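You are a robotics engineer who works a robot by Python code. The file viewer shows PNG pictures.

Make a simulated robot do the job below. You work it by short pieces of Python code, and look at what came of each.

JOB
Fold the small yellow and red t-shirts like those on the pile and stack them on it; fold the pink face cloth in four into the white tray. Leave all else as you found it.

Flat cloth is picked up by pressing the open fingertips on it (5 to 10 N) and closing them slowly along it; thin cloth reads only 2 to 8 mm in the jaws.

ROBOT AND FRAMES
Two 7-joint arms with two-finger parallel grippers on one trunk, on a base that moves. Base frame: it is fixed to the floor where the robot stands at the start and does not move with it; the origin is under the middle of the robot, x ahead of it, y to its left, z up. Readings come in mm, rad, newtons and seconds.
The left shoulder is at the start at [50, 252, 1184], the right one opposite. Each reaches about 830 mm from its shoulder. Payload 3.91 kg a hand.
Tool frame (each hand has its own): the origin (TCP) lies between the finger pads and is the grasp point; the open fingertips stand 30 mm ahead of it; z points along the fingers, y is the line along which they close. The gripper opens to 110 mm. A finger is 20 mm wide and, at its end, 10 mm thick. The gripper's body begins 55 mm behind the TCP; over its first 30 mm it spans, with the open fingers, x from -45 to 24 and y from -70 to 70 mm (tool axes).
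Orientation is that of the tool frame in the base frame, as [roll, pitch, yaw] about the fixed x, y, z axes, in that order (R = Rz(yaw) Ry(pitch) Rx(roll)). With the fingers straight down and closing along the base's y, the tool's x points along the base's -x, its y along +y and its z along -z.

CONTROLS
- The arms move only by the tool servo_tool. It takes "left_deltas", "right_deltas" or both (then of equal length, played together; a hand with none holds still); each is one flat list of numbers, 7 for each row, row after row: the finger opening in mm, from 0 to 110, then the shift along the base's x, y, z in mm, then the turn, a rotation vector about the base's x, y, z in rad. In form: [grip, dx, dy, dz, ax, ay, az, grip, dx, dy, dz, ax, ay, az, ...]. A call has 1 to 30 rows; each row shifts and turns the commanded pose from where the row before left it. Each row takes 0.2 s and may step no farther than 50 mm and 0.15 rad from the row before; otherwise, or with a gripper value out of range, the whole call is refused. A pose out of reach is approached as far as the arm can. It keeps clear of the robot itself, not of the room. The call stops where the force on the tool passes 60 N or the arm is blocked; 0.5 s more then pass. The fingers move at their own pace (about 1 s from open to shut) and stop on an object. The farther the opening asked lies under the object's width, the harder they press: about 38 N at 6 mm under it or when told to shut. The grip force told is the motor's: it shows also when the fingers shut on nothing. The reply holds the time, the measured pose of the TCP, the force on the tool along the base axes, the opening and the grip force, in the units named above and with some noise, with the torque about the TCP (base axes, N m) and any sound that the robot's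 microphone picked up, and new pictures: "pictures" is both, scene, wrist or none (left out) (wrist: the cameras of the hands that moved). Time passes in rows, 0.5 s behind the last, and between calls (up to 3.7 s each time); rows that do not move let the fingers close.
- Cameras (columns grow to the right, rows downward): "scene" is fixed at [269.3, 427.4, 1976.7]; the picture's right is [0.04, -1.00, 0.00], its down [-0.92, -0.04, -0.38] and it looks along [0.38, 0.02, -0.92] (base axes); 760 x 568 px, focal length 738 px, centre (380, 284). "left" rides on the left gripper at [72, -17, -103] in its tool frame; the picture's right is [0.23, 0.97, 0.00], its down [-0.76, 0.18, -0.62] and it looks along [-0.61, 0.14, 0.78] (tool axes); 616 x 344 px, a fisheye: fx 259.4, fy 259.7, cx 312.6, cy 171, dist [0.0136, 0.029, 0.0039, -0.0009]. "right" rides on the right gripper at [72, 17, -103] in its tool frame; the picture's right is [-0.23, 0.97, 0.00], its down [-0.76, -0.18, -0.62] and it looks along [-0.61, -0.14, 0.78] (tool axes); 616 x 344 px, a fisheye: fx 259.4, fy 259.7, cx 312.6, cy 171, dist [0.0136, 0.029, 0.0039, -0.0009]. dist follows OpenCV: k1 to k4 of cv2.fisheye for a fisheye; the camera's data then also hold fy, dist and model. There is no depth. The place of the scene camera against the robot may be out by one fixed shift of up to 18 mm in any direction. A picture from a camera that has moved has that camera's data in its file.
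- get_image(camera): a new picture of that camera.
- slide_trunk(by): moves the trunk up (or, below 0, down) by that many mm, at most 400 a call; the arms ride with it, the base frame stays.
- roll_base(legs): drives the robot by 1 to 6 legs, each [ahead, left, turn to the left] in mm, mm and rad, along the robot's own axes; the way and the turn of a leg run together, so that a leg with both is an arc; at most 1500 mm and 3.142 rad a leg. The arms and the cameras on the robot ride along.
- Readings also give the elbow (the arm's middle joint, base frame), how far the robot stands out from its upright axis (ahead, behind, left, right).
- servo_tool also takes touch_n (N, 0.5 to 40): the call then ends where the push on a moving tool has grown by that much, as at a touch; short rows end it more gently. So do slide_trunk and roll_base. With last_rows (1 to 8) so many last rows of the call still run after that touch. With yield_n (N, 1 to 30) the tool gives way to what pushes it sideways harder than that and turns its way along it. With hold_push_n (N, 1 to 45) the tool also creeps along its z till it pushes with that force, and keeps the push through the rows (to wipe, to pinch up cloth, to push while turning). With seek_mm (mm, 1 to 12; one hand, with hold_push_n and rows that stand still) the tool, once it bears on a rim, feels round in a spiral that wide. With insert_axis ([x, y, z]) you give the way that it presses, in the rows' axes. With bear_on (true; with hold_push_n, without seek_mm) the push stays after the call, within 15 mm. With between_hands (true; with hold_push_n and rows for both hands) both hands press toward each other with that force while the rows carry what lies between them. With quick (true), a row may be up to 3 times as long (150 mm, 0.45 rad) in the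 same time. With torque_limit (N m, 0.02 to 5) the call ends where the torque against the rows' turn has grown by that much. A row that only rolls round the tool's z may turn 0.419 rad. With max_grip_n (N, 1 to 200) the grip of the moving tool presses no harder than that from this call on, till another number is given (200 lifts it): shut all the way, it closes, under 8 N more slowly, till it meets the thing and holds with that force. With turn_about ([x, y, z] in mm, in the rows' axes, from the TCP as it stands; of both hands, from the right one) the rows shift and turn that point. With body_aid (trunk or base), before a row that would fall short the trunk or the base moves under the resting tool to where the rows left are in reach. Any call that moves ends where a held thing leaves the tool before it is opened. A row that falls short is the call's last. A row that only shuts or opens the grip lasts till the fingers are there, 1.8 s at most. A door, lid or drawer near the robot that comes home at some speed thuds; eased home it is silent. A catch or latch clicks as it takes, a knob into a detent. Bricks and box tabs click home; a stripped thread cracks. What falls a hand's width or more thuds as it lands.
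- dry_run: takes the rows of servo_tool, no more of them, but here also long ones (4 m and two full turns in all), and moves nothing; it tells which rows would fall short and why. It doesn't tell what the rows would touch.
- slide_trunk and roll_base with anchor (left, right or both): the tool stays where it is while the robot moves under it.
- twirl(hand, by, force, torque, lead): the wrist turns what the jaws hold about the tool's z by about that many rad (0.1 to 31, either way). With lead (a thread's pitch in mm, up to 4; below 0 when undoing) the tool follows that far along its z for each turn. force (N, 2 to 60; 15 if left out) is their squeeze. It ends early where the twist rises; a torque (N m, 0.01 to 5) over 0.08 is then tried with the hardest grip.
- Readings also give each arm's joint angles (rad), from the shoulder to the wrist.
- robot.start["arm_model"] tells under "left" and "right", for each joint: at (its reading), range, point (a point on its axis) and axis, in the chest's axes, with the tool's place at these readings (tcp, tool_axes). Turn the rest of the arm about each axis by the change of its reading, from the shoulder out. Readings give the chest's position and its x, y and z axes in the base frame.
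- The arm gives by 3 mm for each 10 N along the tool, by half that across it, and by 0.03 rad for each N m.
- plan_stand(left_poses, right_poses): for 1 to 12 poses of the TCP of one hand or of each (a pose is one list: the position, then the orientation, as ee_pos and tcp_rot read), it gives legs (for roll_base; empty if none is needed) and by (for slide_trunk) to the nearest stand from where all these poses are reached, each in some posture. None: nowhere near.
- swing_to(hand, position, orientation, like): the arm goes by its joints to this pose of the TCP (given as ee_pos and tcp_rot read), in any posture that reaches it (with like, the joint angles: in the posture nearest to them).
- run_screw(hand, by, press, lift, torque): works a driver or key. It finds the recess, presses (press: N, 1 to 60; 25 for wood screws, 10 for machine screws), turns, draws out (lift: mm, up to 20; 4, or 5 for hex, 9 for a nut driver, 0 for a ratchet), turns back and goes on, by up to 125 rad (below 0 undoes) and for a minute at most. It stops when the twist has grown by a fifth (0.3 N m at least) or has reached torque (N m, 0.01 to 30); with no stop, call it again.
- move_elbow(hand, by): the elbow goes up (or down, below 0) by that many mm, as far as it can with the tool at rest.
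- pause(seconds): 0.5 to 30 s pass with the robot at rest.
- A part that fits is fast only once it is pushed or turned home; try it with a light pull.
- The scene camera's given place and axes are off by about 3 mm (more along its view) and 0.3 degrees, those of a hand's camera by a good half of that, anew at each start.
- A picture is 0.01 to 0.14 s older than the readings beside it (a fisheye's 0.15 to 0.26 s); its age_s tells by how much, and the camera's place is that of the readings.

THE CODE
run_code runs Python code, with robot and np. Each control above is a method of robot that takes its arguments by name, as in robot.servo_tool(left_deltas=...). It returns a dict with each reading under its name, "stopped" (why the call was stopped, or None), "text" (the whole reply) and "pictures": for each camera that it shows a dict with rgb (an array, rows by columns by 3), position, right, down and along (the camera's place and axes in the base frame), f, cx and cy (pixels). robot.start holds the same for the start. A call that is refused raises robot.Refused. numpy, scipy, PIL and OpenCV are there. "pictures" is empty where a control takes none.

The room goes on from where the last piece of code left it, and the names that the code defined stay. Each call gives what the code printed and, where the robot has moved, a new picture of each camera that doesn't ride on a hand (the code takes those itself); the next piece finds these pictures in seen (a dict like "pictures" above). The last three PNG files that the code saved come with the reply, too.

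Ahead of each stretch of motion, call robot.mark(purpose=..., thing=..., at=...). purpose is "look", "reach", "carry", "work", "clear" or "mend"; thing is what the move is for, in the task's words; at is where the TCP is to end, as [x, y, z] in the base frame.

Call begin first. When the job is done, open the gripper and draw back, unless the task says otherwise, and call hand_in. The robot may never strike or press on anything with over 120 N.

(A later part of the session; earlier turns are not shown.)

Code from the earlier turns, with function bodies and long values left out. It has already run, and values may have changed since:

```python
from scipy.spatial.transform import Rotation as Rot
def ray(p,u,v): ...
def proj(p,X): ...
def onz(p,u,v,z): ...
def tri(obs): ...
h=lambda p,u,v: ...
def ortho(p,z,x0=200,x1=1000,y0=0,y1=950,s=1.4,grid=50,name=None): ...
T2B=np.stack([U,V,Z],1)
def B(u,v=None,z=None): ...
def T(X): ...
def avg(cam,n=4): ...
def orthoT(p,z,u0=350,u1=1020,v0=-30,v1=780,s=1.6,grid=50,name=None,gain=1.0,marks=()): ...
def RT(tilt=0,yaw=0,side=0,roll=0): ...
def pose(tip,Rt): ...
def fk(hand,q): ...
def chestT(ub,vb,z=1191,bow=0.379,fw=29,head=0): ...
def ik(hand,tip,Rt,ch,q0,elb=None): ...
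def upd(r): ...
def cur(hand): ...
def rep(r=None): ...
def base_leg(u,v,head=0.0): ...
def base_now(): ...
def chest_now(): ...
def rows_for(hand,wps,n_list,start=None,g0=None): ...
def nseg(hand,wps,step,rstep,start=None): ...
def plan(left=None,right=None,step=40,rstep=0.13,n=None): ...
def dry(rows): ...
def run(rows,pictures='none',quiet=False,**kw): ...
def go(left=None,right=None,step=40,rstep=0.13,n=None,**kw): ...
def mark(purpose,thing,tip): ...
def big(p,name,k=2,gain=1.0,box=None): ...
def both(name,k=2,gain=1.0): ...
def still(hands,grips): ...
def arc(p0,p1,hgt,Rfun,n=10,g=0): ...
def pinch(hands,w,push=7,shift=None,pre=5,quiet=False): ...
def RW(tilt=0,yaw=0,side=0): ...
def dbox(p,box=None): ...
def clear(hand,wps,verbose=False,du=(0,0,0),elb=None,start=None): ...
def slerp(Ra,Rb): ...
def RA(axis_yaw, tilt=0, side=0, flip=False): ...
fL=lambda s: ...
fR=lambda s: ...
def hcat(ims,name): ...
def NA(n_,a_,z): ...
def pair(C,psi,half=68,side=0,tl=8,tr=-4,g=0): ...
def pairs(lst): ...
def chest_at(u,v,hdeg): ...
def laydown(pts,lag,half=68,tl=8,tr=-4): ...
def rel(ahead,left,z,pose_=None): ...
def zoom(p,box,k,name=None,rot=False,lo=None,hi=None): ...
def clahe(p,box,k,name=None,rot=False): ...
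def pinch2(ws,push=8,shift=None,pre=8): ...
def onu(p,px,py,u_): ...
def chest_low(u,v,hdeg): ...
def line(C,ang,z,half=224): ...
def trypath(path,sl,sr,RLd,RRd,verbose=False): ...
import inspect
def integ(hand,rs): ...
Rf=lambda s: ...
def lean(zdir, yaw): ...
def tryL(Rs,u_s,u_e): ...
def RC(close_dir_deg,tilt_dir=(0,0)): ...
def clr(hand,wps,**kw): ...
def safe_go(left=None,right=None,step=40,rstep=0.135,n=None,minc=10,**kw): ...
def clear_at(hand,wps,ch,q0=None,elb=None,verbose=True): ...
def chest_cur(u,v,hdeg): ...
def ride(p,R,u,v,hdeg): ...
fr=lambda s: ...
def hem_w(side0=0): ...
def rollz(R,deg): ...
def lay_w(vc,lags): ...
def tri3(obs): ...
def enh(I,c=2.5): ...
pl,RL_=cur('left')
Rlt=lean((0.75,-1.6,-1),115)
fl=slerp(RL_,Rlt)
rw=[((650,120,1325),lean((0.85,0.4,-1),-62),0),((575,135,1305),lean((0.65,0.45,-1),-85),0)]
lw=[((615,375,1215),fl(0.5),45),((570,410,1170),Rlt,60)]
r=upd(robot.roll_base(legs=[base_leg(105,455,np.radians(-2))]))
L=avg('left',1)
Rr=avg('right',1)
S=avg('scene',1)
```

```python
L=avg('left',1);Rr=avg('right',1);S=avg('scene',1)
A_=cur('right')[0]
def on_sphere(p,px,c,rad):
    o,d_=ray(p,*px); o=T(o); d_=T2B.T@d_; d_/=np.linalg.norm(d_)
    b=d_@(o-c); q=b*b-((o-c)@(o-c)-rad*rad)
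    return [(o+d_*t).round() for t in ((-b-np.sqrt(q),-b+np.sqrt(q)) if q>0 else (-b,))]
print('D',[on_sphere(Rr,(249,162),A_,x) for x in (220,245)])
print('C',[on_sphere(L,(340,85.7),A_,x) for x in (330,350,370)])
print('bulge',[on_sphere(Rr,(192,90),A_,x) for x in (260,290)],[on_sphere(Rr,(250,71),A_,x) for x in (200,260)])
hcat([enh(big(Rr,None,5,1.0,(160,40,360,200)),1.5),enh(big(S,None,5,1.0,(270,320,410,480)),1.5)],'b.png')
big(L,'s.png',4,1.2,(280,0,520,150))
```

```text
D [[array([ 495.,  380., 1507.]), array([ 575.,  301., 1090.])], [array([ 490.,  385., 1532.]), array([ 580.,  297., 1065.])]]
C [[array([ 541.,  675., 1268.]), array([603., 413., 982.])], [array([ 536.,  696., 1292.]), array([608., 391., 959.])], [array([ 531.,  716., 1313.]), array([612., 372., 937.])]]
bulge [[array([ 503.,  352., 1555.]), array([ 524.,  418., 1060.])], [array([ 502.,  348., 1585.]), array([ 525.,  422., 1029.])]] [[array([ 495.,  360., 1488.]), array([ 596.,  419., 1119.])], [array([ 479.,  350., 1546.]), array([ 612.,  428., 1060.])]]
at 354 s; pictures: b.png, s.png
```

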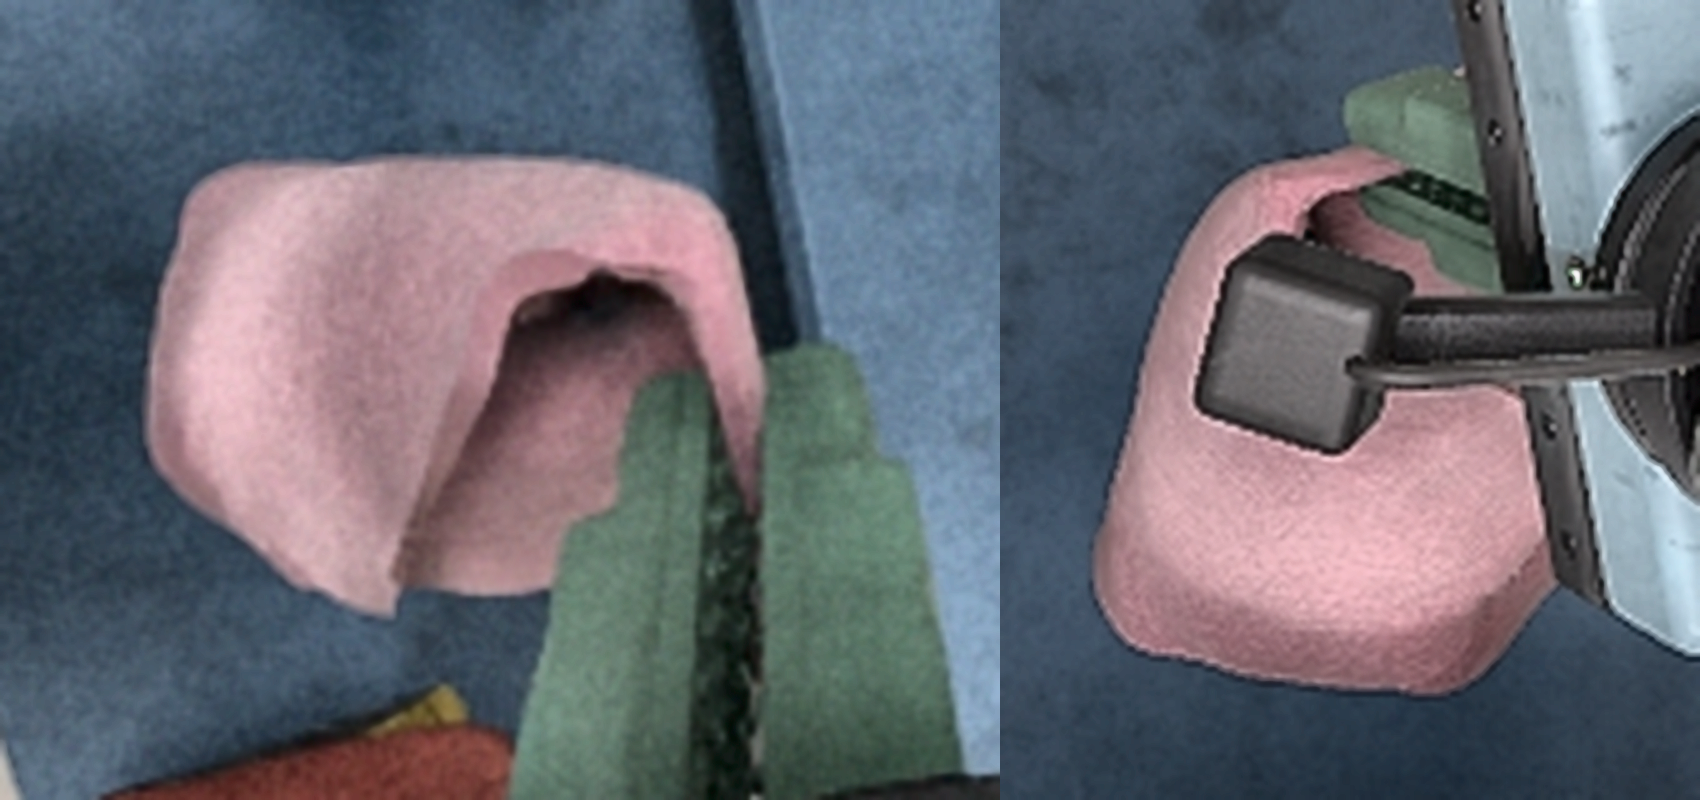

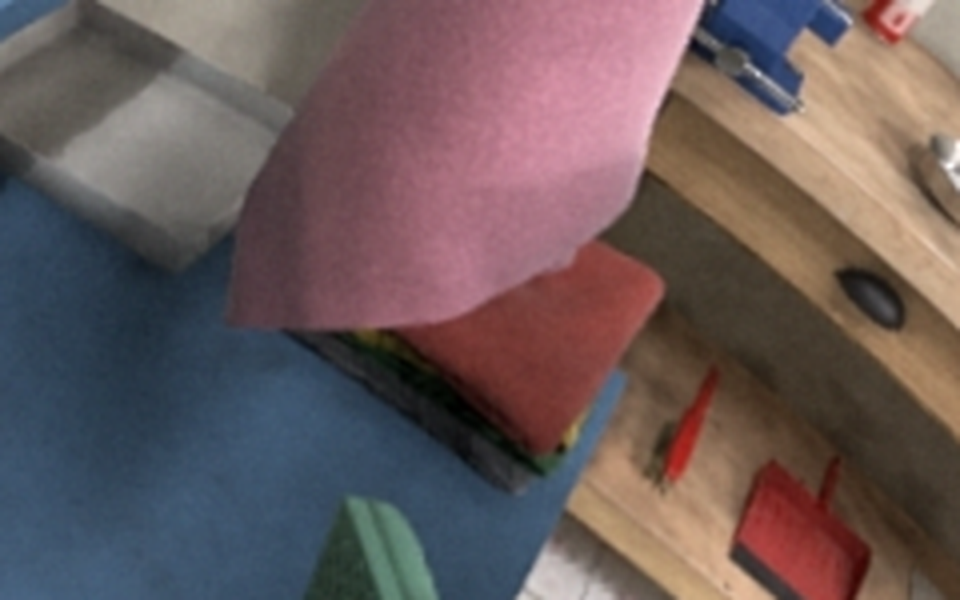

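```python
pr,RR_=cur('right')
def dirv(deg,t): return (np.tan(np.radians(t))*np.cos(np.radians(deg)),np.tan(np.radians(t))*np.sin(np.radians(deg)),-1)
for ld,lt,z in ((110,18,1165),(90,22,1165),(100,25,1180),(135,15,1160),(70,15,1165)):
    rw=[((585,365,1255),lean(dirv(45,32),-130),0),((592,385,1205),lean(dirv(70,25),-180),0),((595,400,z),lean(dirv(ld,lt),-228),0)]
    print(ld,lt,z); clr('right',rw,verbose=False); rows=plan(None,rw,rstep=0.148); d=dry(rows)
```

```text
110 18 1165
right shelf clearance 117.0 ik err 0.0 body over table 451.0
dry(20 rows): every row is in reach
90 22 1165
right shelf clearance 117.0 ik err 0.0 body over table 439.0
dry(19 rows): every row is in reach
100 25 1180
right shelf clearance 124.0 ik err 0.0 body over table 452.0
dry(20 rows): every row is in reach
135 15 1160
right shelf clearance 115.0 ik err 0.0 body over table 455.0
dry(20 rows): every row is in reach
70 15 1165
right shelf clearance 117.0 ik err 0.0 body over table 449.0
dry(19 rows): every row is in reach
at 354 s; pictures: scene
```

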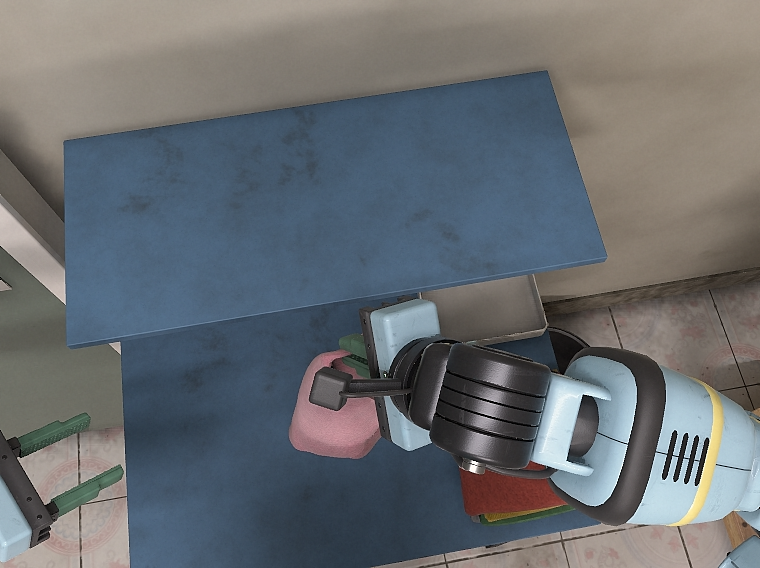

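```python
def horiz(az,down,camup=True):
    return lean(dirv(az,90-down),az+180 if camup else az)
rw=[((585,365,1255),lean(dirv(45,32),-130),0),((592,385,1205),lean(dirv(75,22),-180),0),((595,400,1162),lean(dirv(135,14),-228),0)]
lw=[((552,615,1110),horiz(298,26),60),((545,605,1050),horiz(299,21),60),((540,595,990),horiz(300,16),60)]
mark('reach','pink face cloth second corner',(560,500,930))
r=safe_go(lw,rw,step=30,rstep=0.135)
```

```text
left shelf clearance 123.0 ik err 0.0 body over table 187.0
right shelf clearance 115.0 ik err 0.0 body over table 458.0
dry(22 rows): every row is in reach
stopped: None | t 359.1 | []
left tip [540.8 595.2 988.8] z [ 0.48 -0.83 -0.28] y [-0.87 -0.5   0.  ] F [-0.1  0.4 -0.2] w 59.9 gf 0.2 elb [ 245. 1013. 1114.] q [ 0.89  1.29 -1.02  2.27 -1.46  0.13 -0.59]
right tip [ 595.6  400.2 1161.9] z [-0.17  0.17 -0.97] y [-0.74 -0.67  0.01] F [-0.4  0.5 -0.4] w 4.1 gf 38.0 elb [ 427.  133. 1364.] q [ 2.44  0.25 -1.89  1.3  -0.79  1.53  1.75]
["left joints allow a turn about the tool's z of: [2.443, -6.283]", "right joints allow a turn about the tool's z of: [1.571, -4.887]"]
at 359 s; pictures: scene
```

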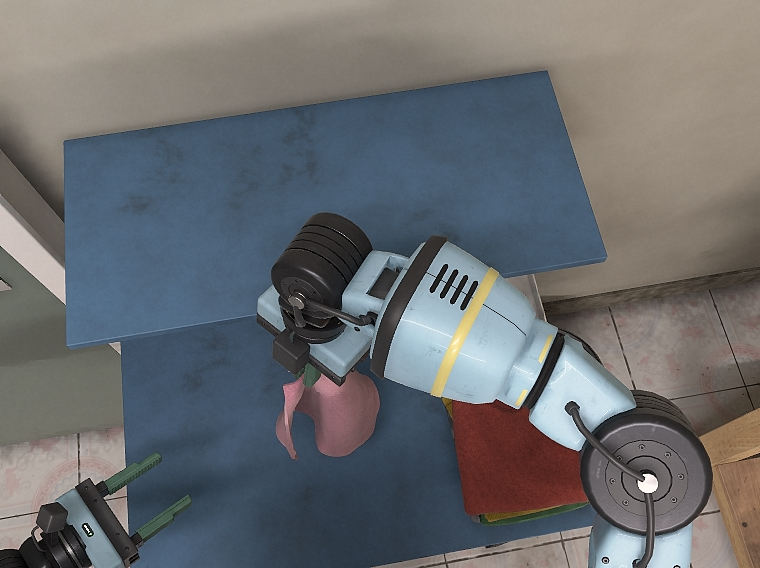

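```python
L=avg('left',1);Rr=avg('right',1);S=avg('scene',1)
both('b.png',2,1.1); big(S,'s.png',4,1.1,(180,260,460,540))
```

```text
at 361 s; pictures: b.png, s.png
```

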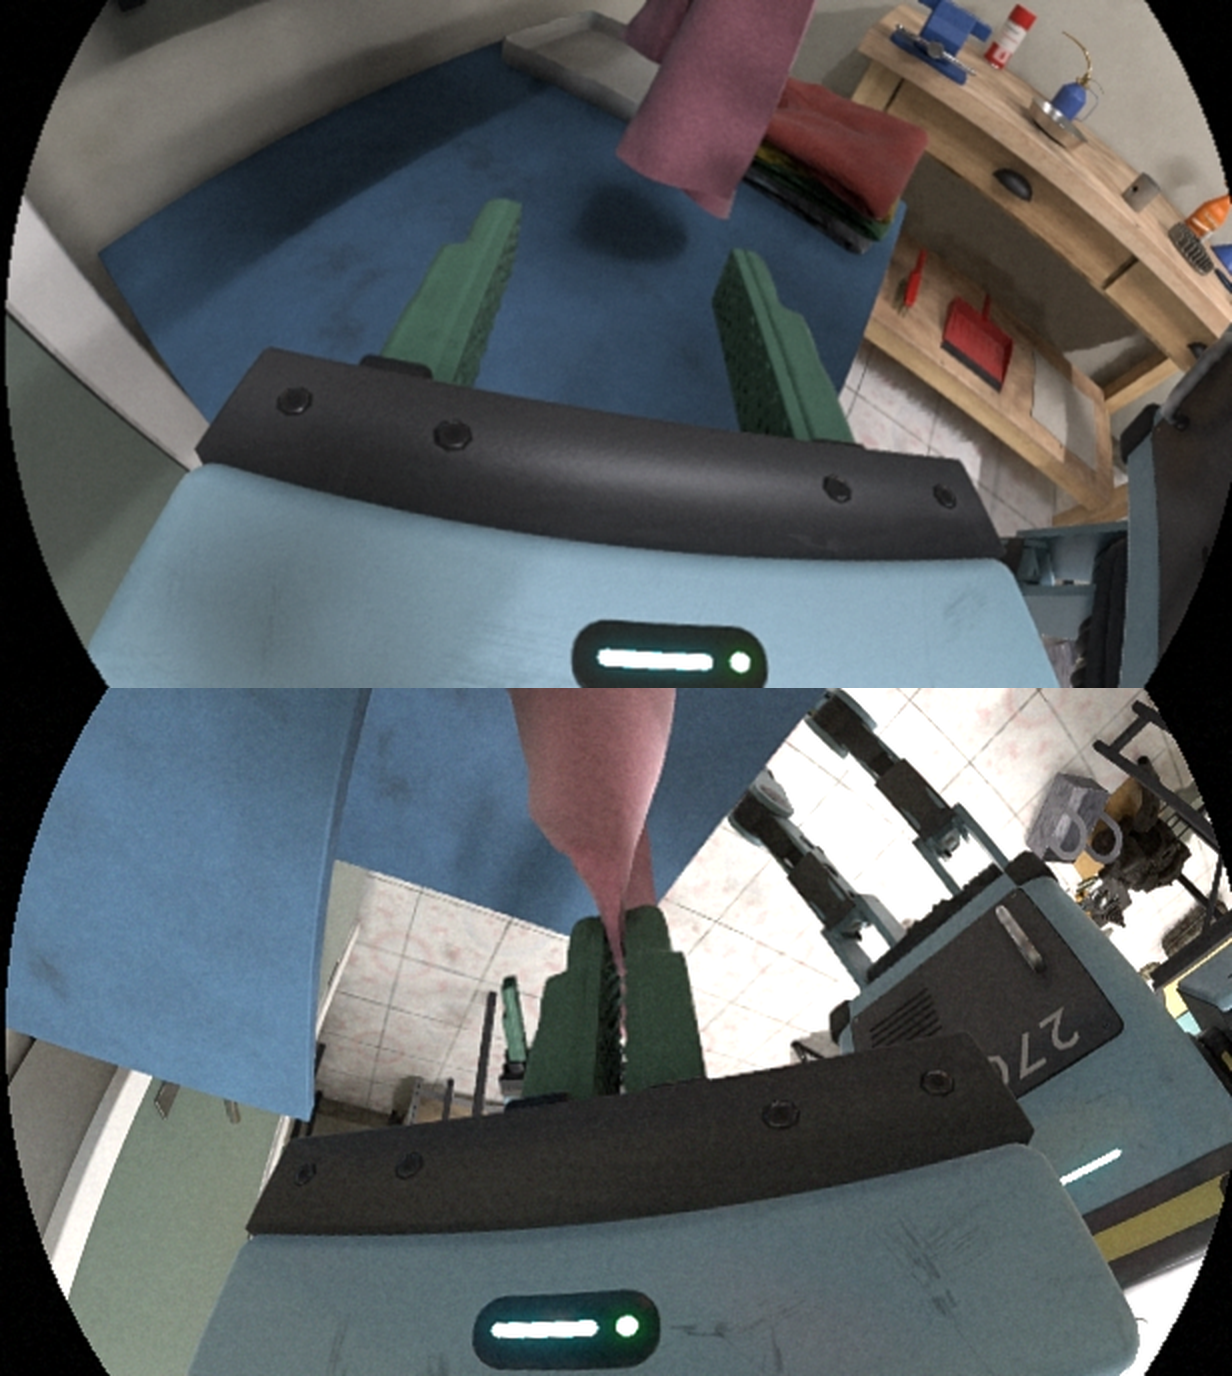

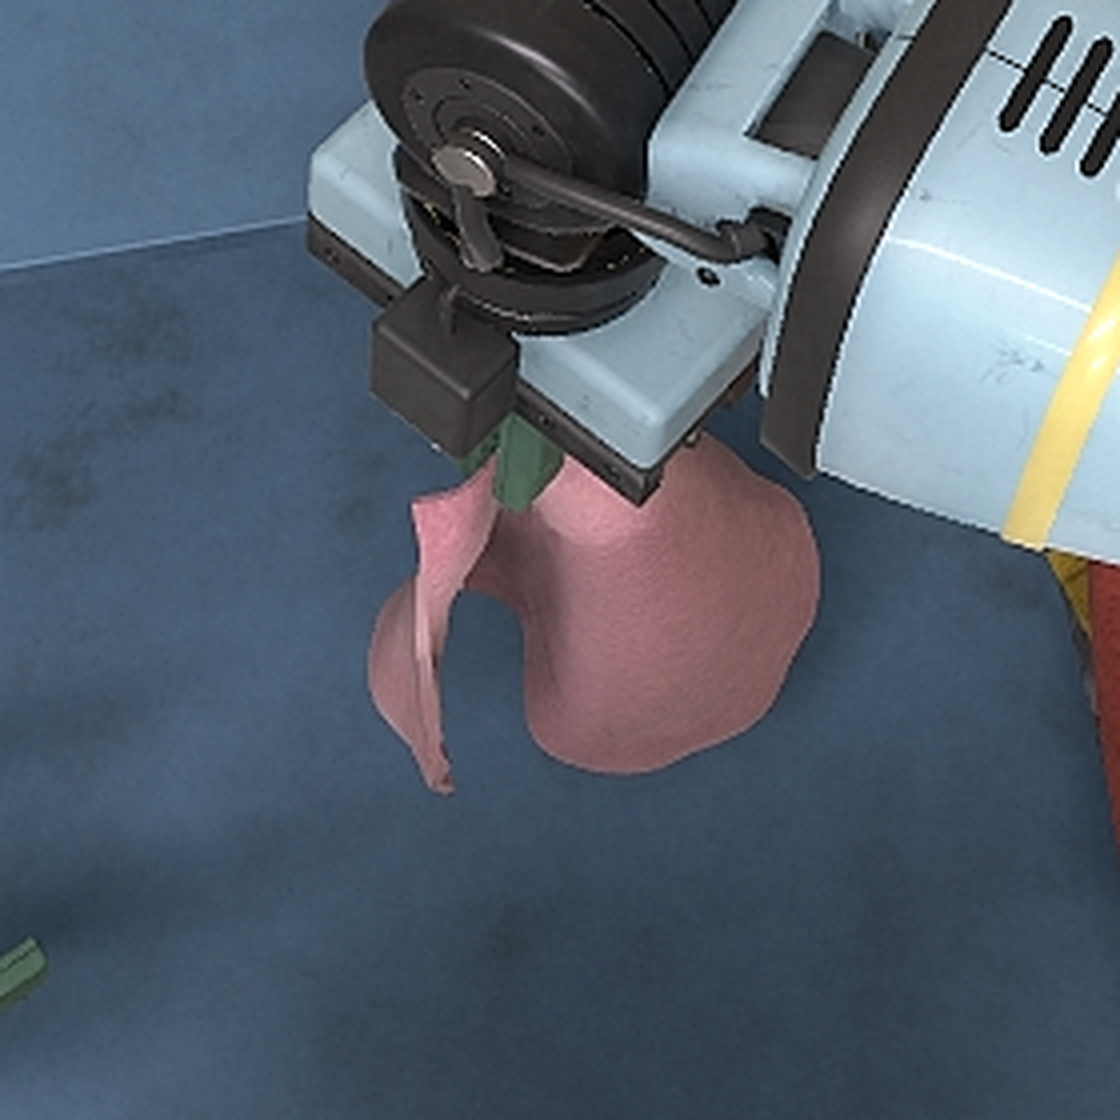

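```python
S=avg('scene',1); both()
big(S,'s.png',4,1.0,(180,260,460,540))
big(L,'b.png',2,1.0)
big(Rr,'c.png',2,1.0)
print(cur('left'),cur('right'))
import inspect
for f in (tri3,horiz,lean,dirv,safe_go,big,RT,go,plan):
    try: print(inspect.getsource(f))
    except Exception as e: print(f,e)
```

```text
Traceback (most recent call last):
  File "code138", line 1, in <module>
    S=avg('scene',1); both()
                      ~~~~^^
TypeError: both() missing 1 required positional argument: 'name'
at 365 s; pictures: none, as the robot has not moved
```

```python
L=avg('left',1); Rr=avg('right',1)
big(S,'s.png',4,1.0,(180,260,460,540))
big(L,'b.png',2,1.0)
big(Rr,'c.png',2,1.0)
print(cur('left'),cur('right'))
import inspect
```

```text
(array([540.78, 595.18, 988.84]), array([[ 0.14, -0.87,  0.48],
       [-0.24, -0.5 , -0.83],
       [ 0.96,  0.  , -0.28]])) (array([ 595.56,  400.18, 1161.88]), array([[ 0.65, -0.74, -0.17],
       [-0.72, -0.67,  0.17],
       [-0.24,  0.01, -0.97]]))
at 365 s; pictures: s.png, b.png, c.png
```

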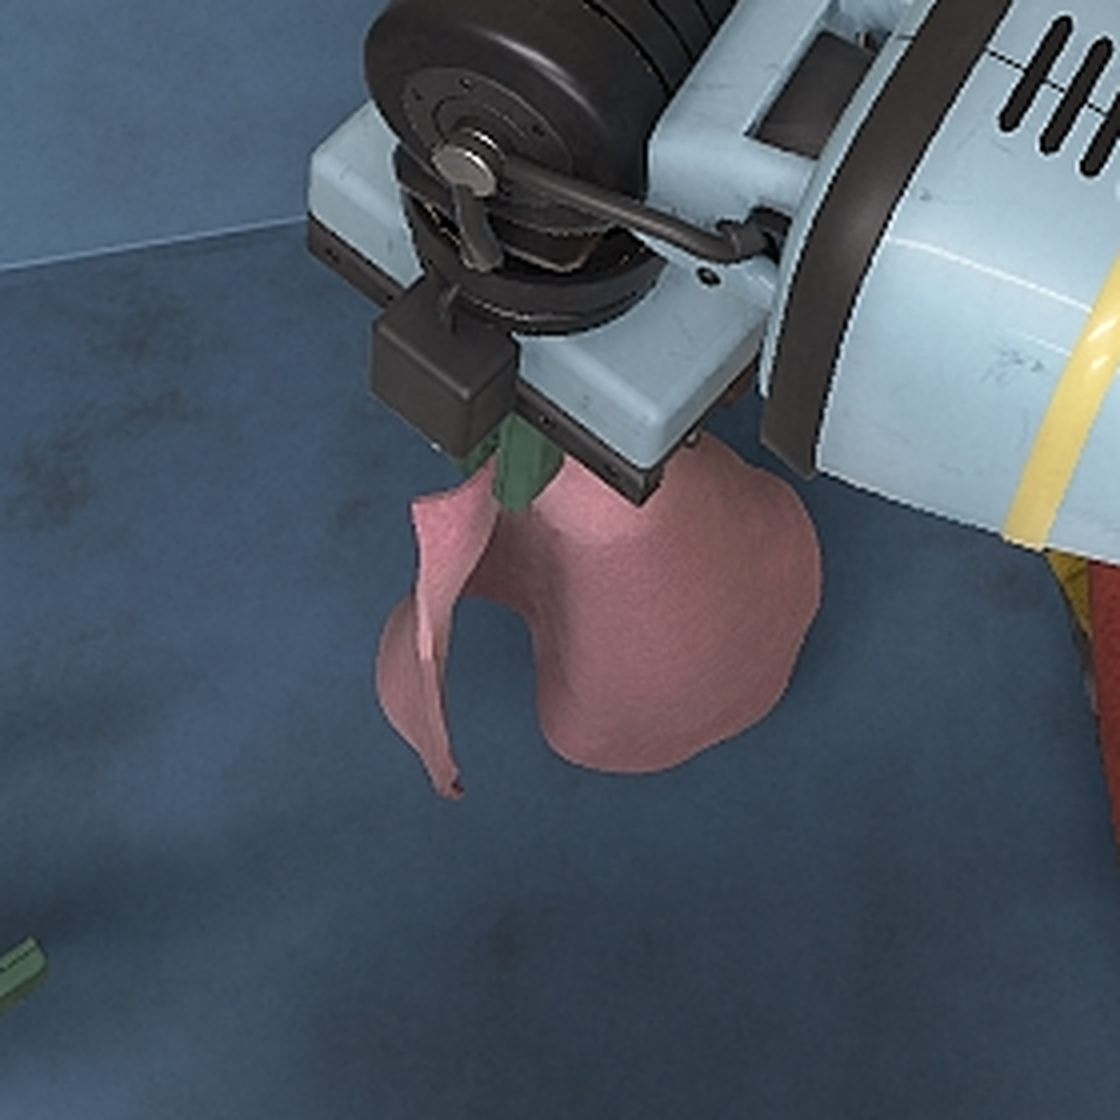

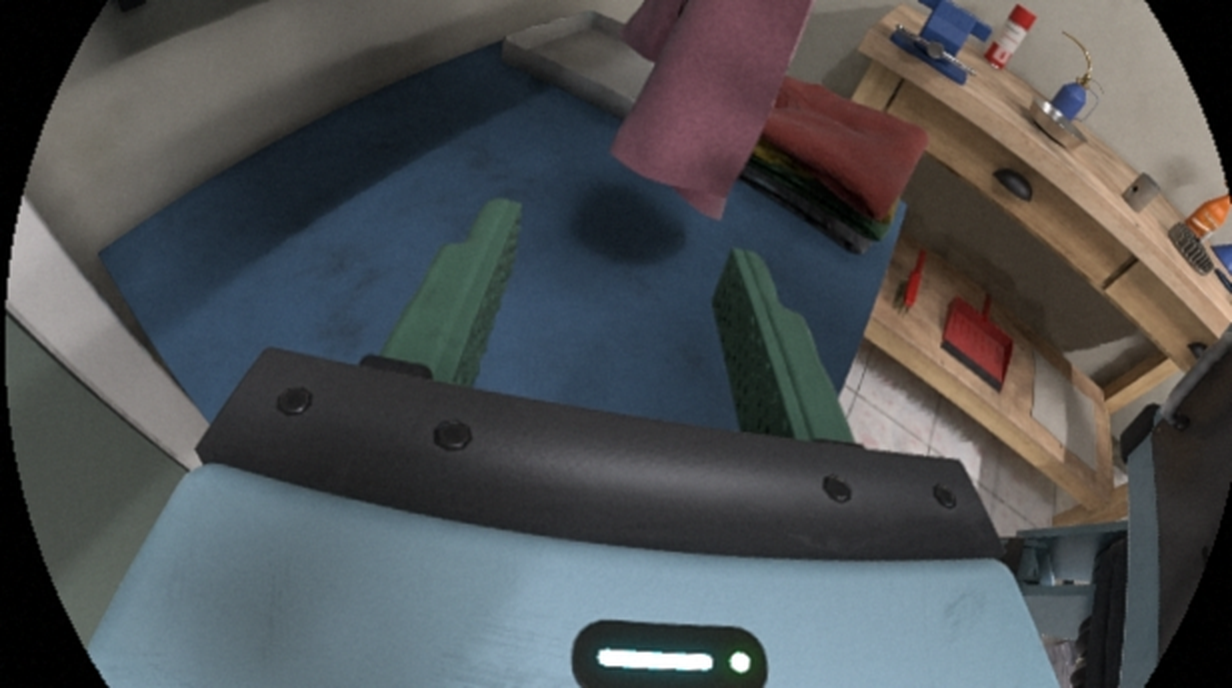

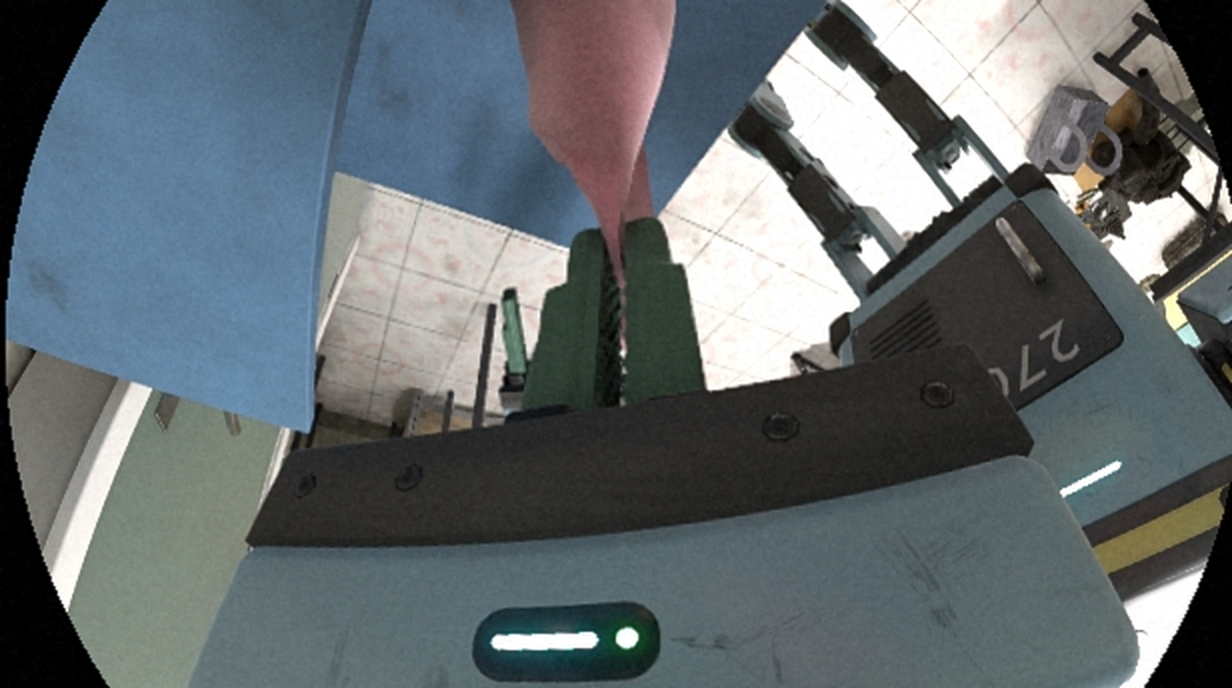

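```python
big(L,'b.png',6,1.3,(280,0,430,130))
big(S,'s.png',8,1.2,(260,365,400,480))
for sp,lp in [((293,459.5),(361,109)),((293,459.5),(307,76.5)),((293,459.5),(313,20)),((274,426),(307,76.5))]:
    print(sp,lp,tri3([(S,*sp),(L,*lp)]))
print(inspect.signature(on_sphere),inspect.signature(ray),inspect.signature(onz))
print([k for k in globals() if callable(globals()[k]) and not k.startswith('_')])
```

```text
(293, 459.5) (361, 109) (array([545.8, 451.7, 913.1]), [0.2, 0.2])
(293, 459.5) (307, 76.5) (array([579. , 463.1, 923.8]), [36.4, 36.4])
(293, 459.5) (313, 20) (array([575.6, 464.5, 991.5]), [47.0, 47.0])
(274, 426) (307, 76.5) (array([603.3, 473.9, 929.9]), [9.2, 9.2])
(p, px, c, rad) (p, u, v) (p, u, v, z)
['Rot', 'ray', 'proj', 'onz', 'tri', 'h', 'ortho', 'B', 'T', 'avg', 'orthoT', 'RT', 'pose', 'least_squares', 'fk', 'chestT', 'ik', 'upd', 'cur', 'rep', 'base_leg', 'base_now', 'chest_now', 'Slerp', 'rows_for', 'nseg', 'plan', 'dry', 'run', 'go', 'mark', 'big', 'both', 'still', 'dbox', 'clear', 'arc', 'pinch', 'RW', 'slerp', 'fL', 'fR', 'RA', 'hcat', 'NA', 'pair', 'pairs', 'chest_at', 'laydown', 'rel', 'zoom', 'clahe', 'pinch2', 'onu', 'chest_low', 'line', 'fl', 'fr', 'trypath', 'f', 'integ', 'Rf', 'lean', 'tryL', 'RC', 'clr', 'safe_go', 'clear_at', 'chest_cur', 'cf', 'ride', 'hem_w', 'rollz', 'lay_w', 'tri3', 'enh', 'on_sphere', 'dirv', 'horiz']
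at 365 s; pictures: b.png, s.png
```

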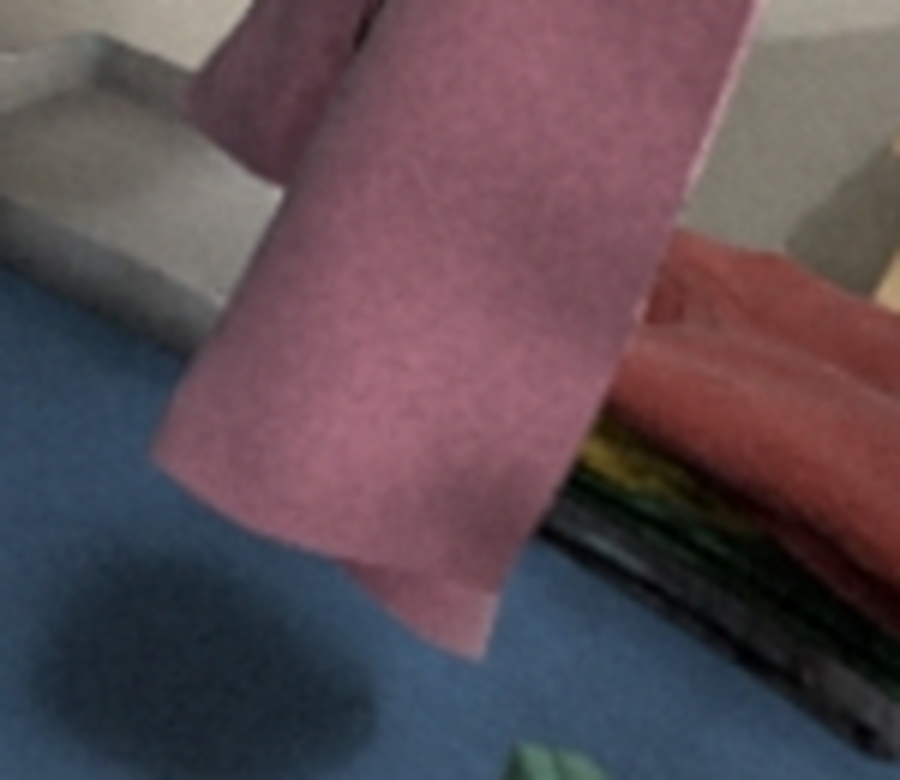

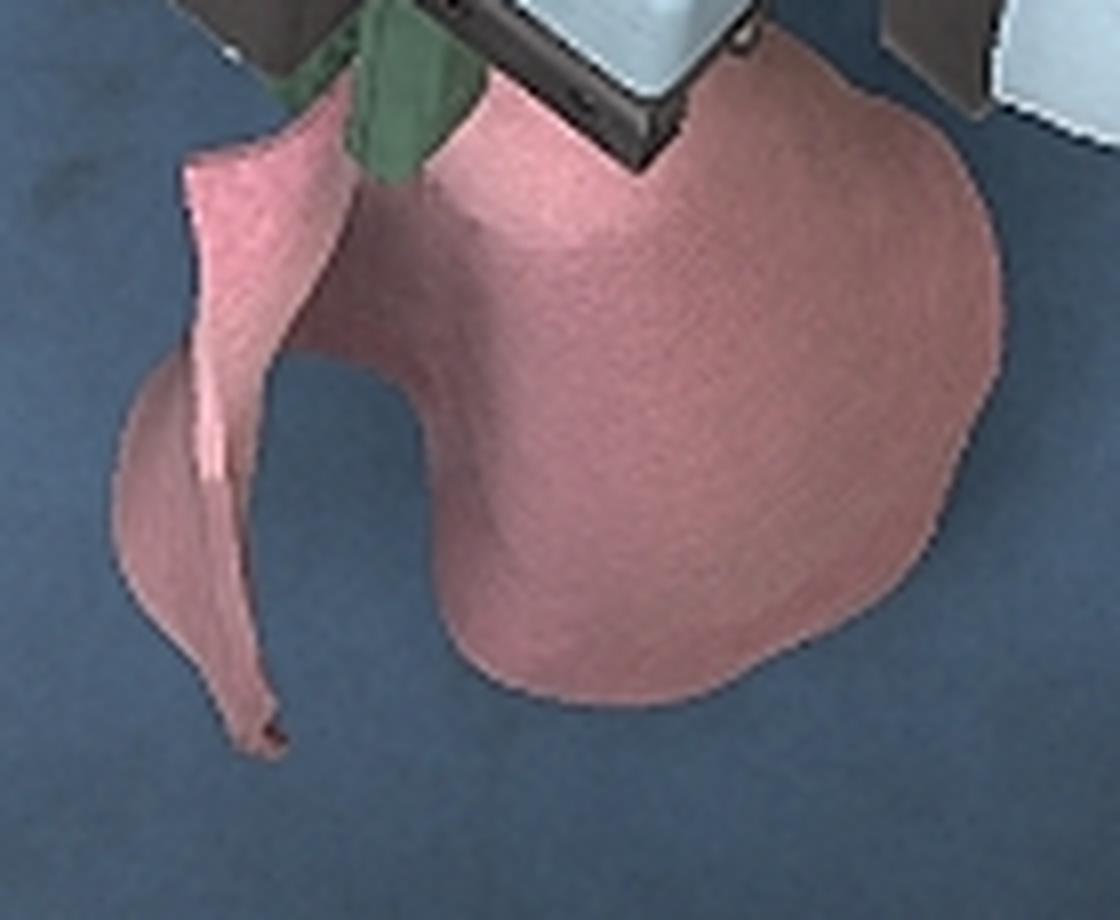

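```python
pr,Rr0=cur('right')
Rz=Rot.from_euler('z',-42,degrees=True).as_matrix()
Rr1=Rz@Rr0
Rl1=horiz(328,10)
pl=np.array([592,472,935.])-95*Rl1[:,2]
print(pl,Rl1.round(2),Rr1.round(2))
mark('reach','pink face cloth, second corner',pl)
r=safe_go(left=[(pl,Rl1,70)],right=[(pr,Rr1,0)],n=12)
robot.pause(seconds=3)
S=avg('scene',1); L=avg('left',1)
big(S,'s.png',4,1.0,(180,260,460,540))
big(L,'b.png',2,1.0)
```

```text
[512.66 521.58 951.5 ] [[ 0.15 -0.53  0.84]
 [-0.09 -0.85 -0.52]
 [ 0.98  0.   -0.17]] [[-0.   -1.   -0.01]
 [-0.97 -0.    0.24]
 [-0.24  0.01 -0.97]]
left shelf clearance 172.0 ik err 0.0 body over table 139.0
right shelf clearance 115.0 ik err 0.0 body over table 458.0
dry(12 rows): every row is in reach
stopped: None | t 368.2 | []
left tip [512.2 521.3 951.8] z [ 0.84 -0.52 -0.18] y [-0.52 -0.85 -0.  ] F [ 0.1  0.5 -0.1] w 69.9 gf 0.1 elb [ 57. 741. 888.] q [-0.07  0.13 -0.31  2.43 -2.85  0.64 -0.28]
right tip [ 594.5  401.3 1161.6] z [-0.01  0.24 -0.97] y [-1.   -0.    0.01] F [-0.2  0.5 -0.8] w 4.4 gf 38.0 elb [ 397.  114. 1400.] q [ 2.59  0.31 -2.05  1.5  -0.74  1.24  2.47]
["left joints allow a turn about the tool's z of: [2.618, -0.524]", "right joints allow a turn about the tool's z of: [0.873, -5.76]"]
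at 371 s; pictures: scene, s.png, b.png
```

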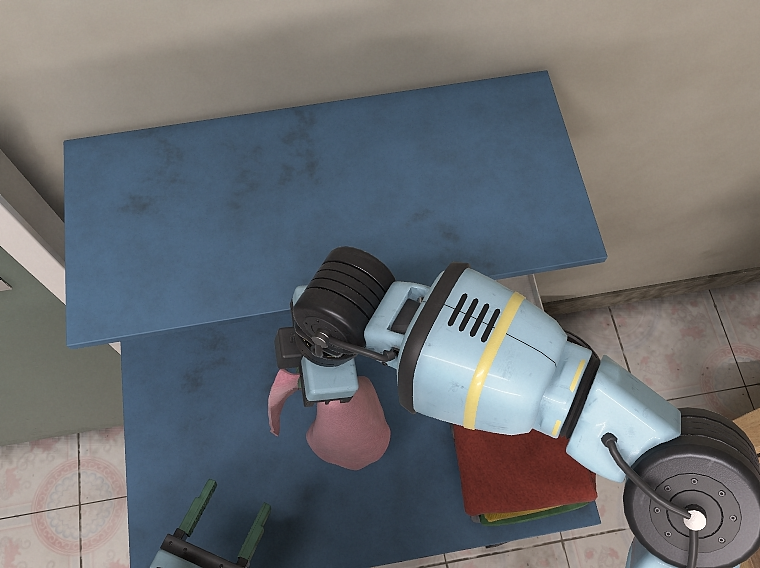

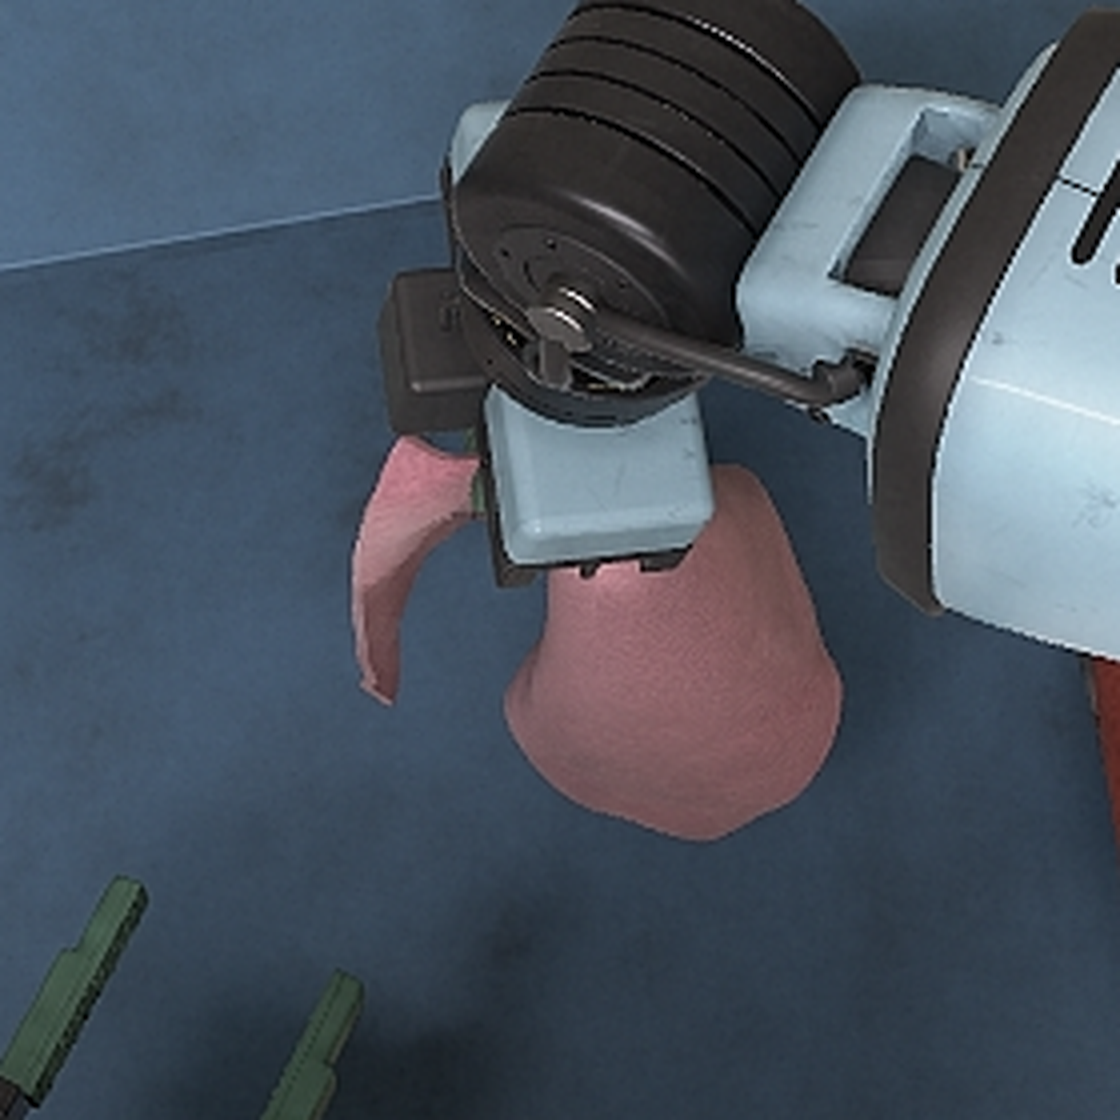

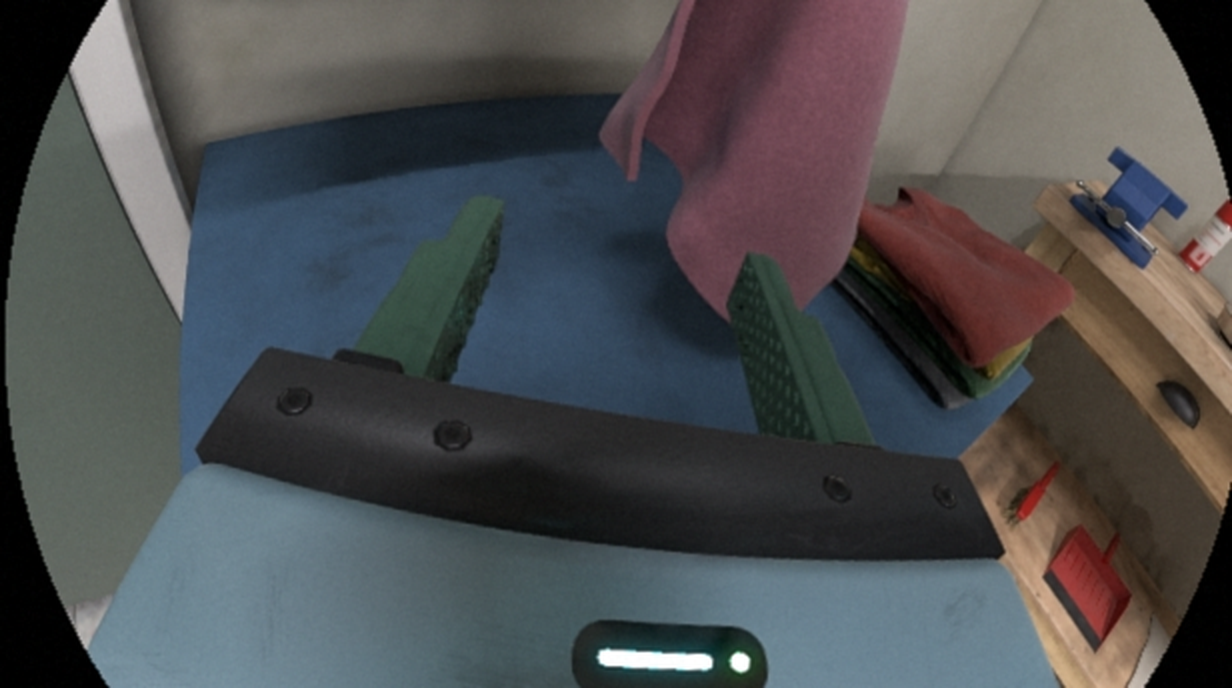

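```python
S2=avg('scene',1); L2=avg('left',1)
big(S2,'s.png',10,1.2,(255,360,345,450))
big(L2,'b.png',8,1.3,(280,0,400,110))
big(L,'c.png',8,1.3,(280,0,400,110))
print(tri3([(S,276.75,435.75),(L,316,90)]))
```

```text
(array([582. , 470.6, 927.1]), [2.1, 2.1])
at 371 s; pictures: s.png, b.png, c.png
```

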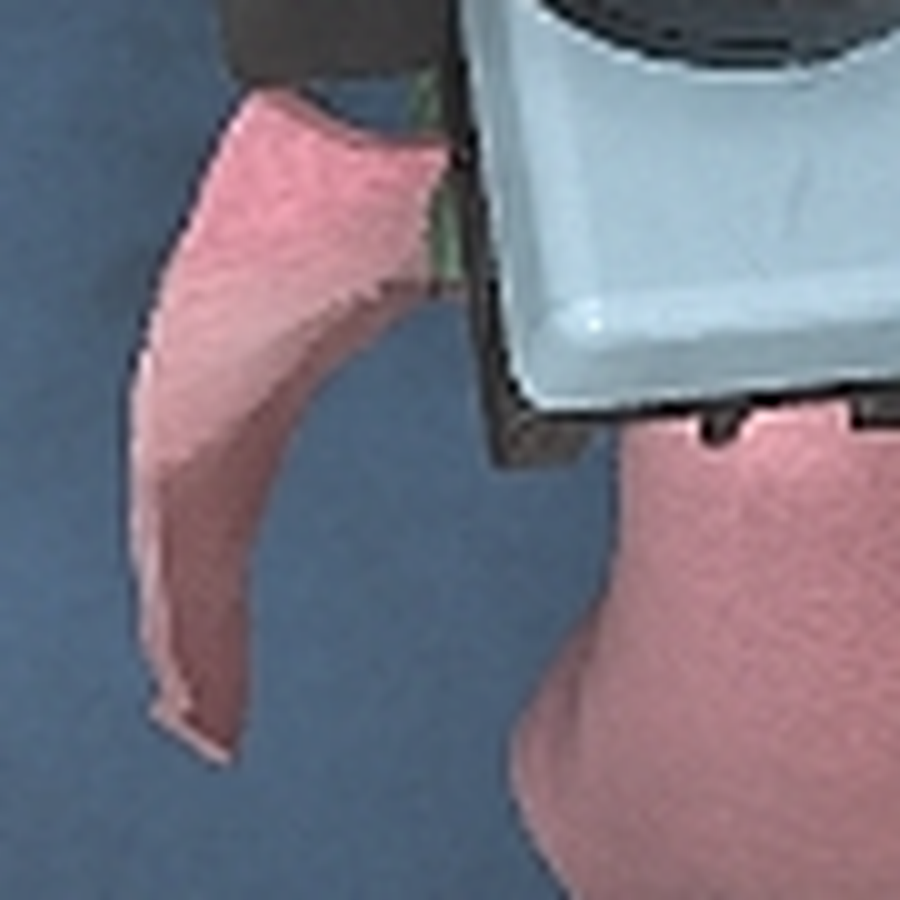

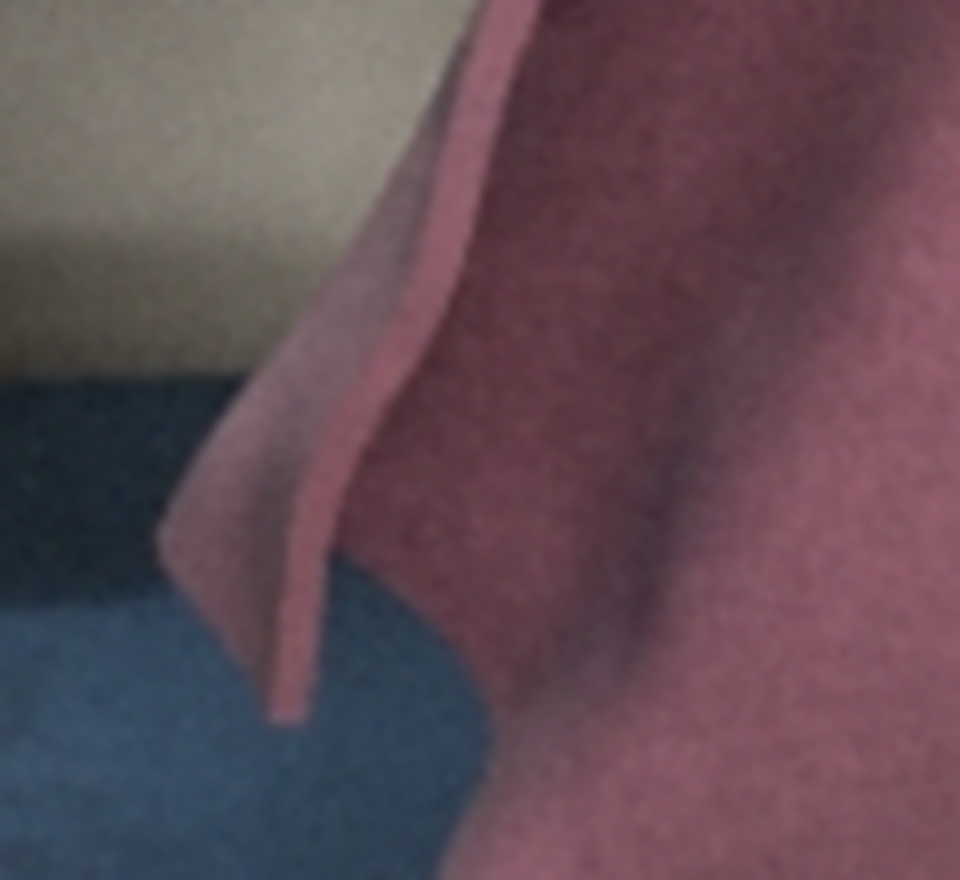

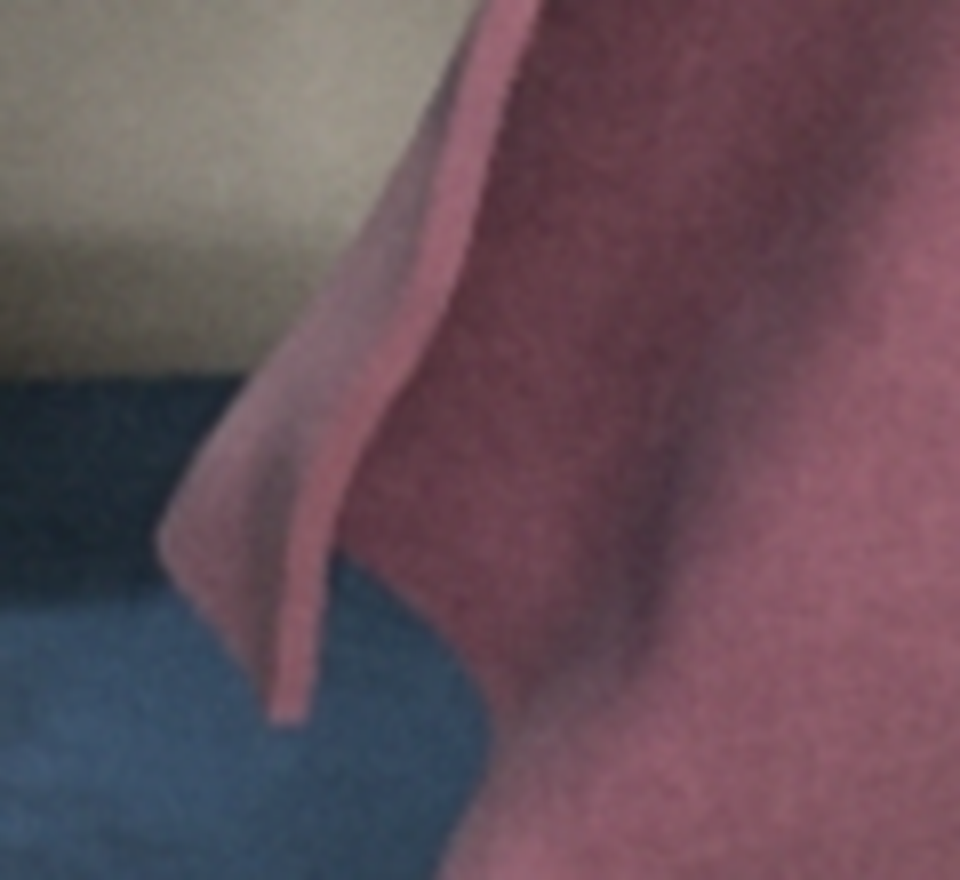

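```python
print(tri3([(S2,277.7,436.2),(L2,316.1,90.3)]))
print(tri3([(S2,271.2,431.2),(L2,320.6,56.3)]))
print(tri3([(S2,271.2,431.2),(L2,318,68)]))
print(tri3([(S2,270.5,424),(L2,333,37)]))
# where is the left tip seen in the scene cam vs. told
p,R=cur('left')
for s in (-1,1):
    q=p+s*40*R[:,1]
    print(q, proj(S2,B(q)) , proj(L2,B(q)))
```

```text
(array([581.7, 469.9, 926.5]), [2.7, 2.7])
(array([582.6, 474.4, 960.8]), [2.6, 2.6])
(array([584. , 474.5, 949.6]), [1.1, 1.1])
(array([585.9, 469.3, 979.2]), [1.0, 1.0])
[533.14 555.32 951.87] [215.35 477.49] [246.53 116.3 ]
[491.2  487.2  951.78] [268.86 500.13] [377.1  142.46]
at 371 s; pictures: none, as the robot has not moved
```

```python
Rl2=horiz(331,4)
edge=np.array([589,468.5,944.])
pg=edge+25*Rl2[:,2]
pm=edge-25*Rl2[:,2]
mark('reach','pink face cloth, second corner',pg)
r=safe_go(left=[(pm,Rl2,44),(pg,Rl2,44)],step=18)
S=avg('scene',1); L=avg('left',1)
big(S,'s.png',6,1.1,(220,350,380,510))
big(L,'b.png',4,1.2,(180,0,460,230))
```

```text
left shelf clearance 169.0 ik err 0.0 body over table 120.0
dry(8 rows): left hand would fall short: row 6, 7, 8 (row 6: the arm would meet the robot's body; short by 5.0 mm and 0.0 rad; another posture of the arm reaches the last pose; with body_aid the robot looks for a place from which the rows are in reach)
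NOT RUN
Traceback (most recent call last):
  File "code144", line 6, in <module>
    r=safe_go(left=[(pm,Rl2,44),(pg,Rl2,44)],step=18)
  File "code91", line 12, in safe_go
    print('NOT RUN'); raise SystemError('not run')
                      ^^^^^^^^^^^^^^^^^^^^^^^^^^^^
SystemError: not run
at 371 s; pictures: scene
```

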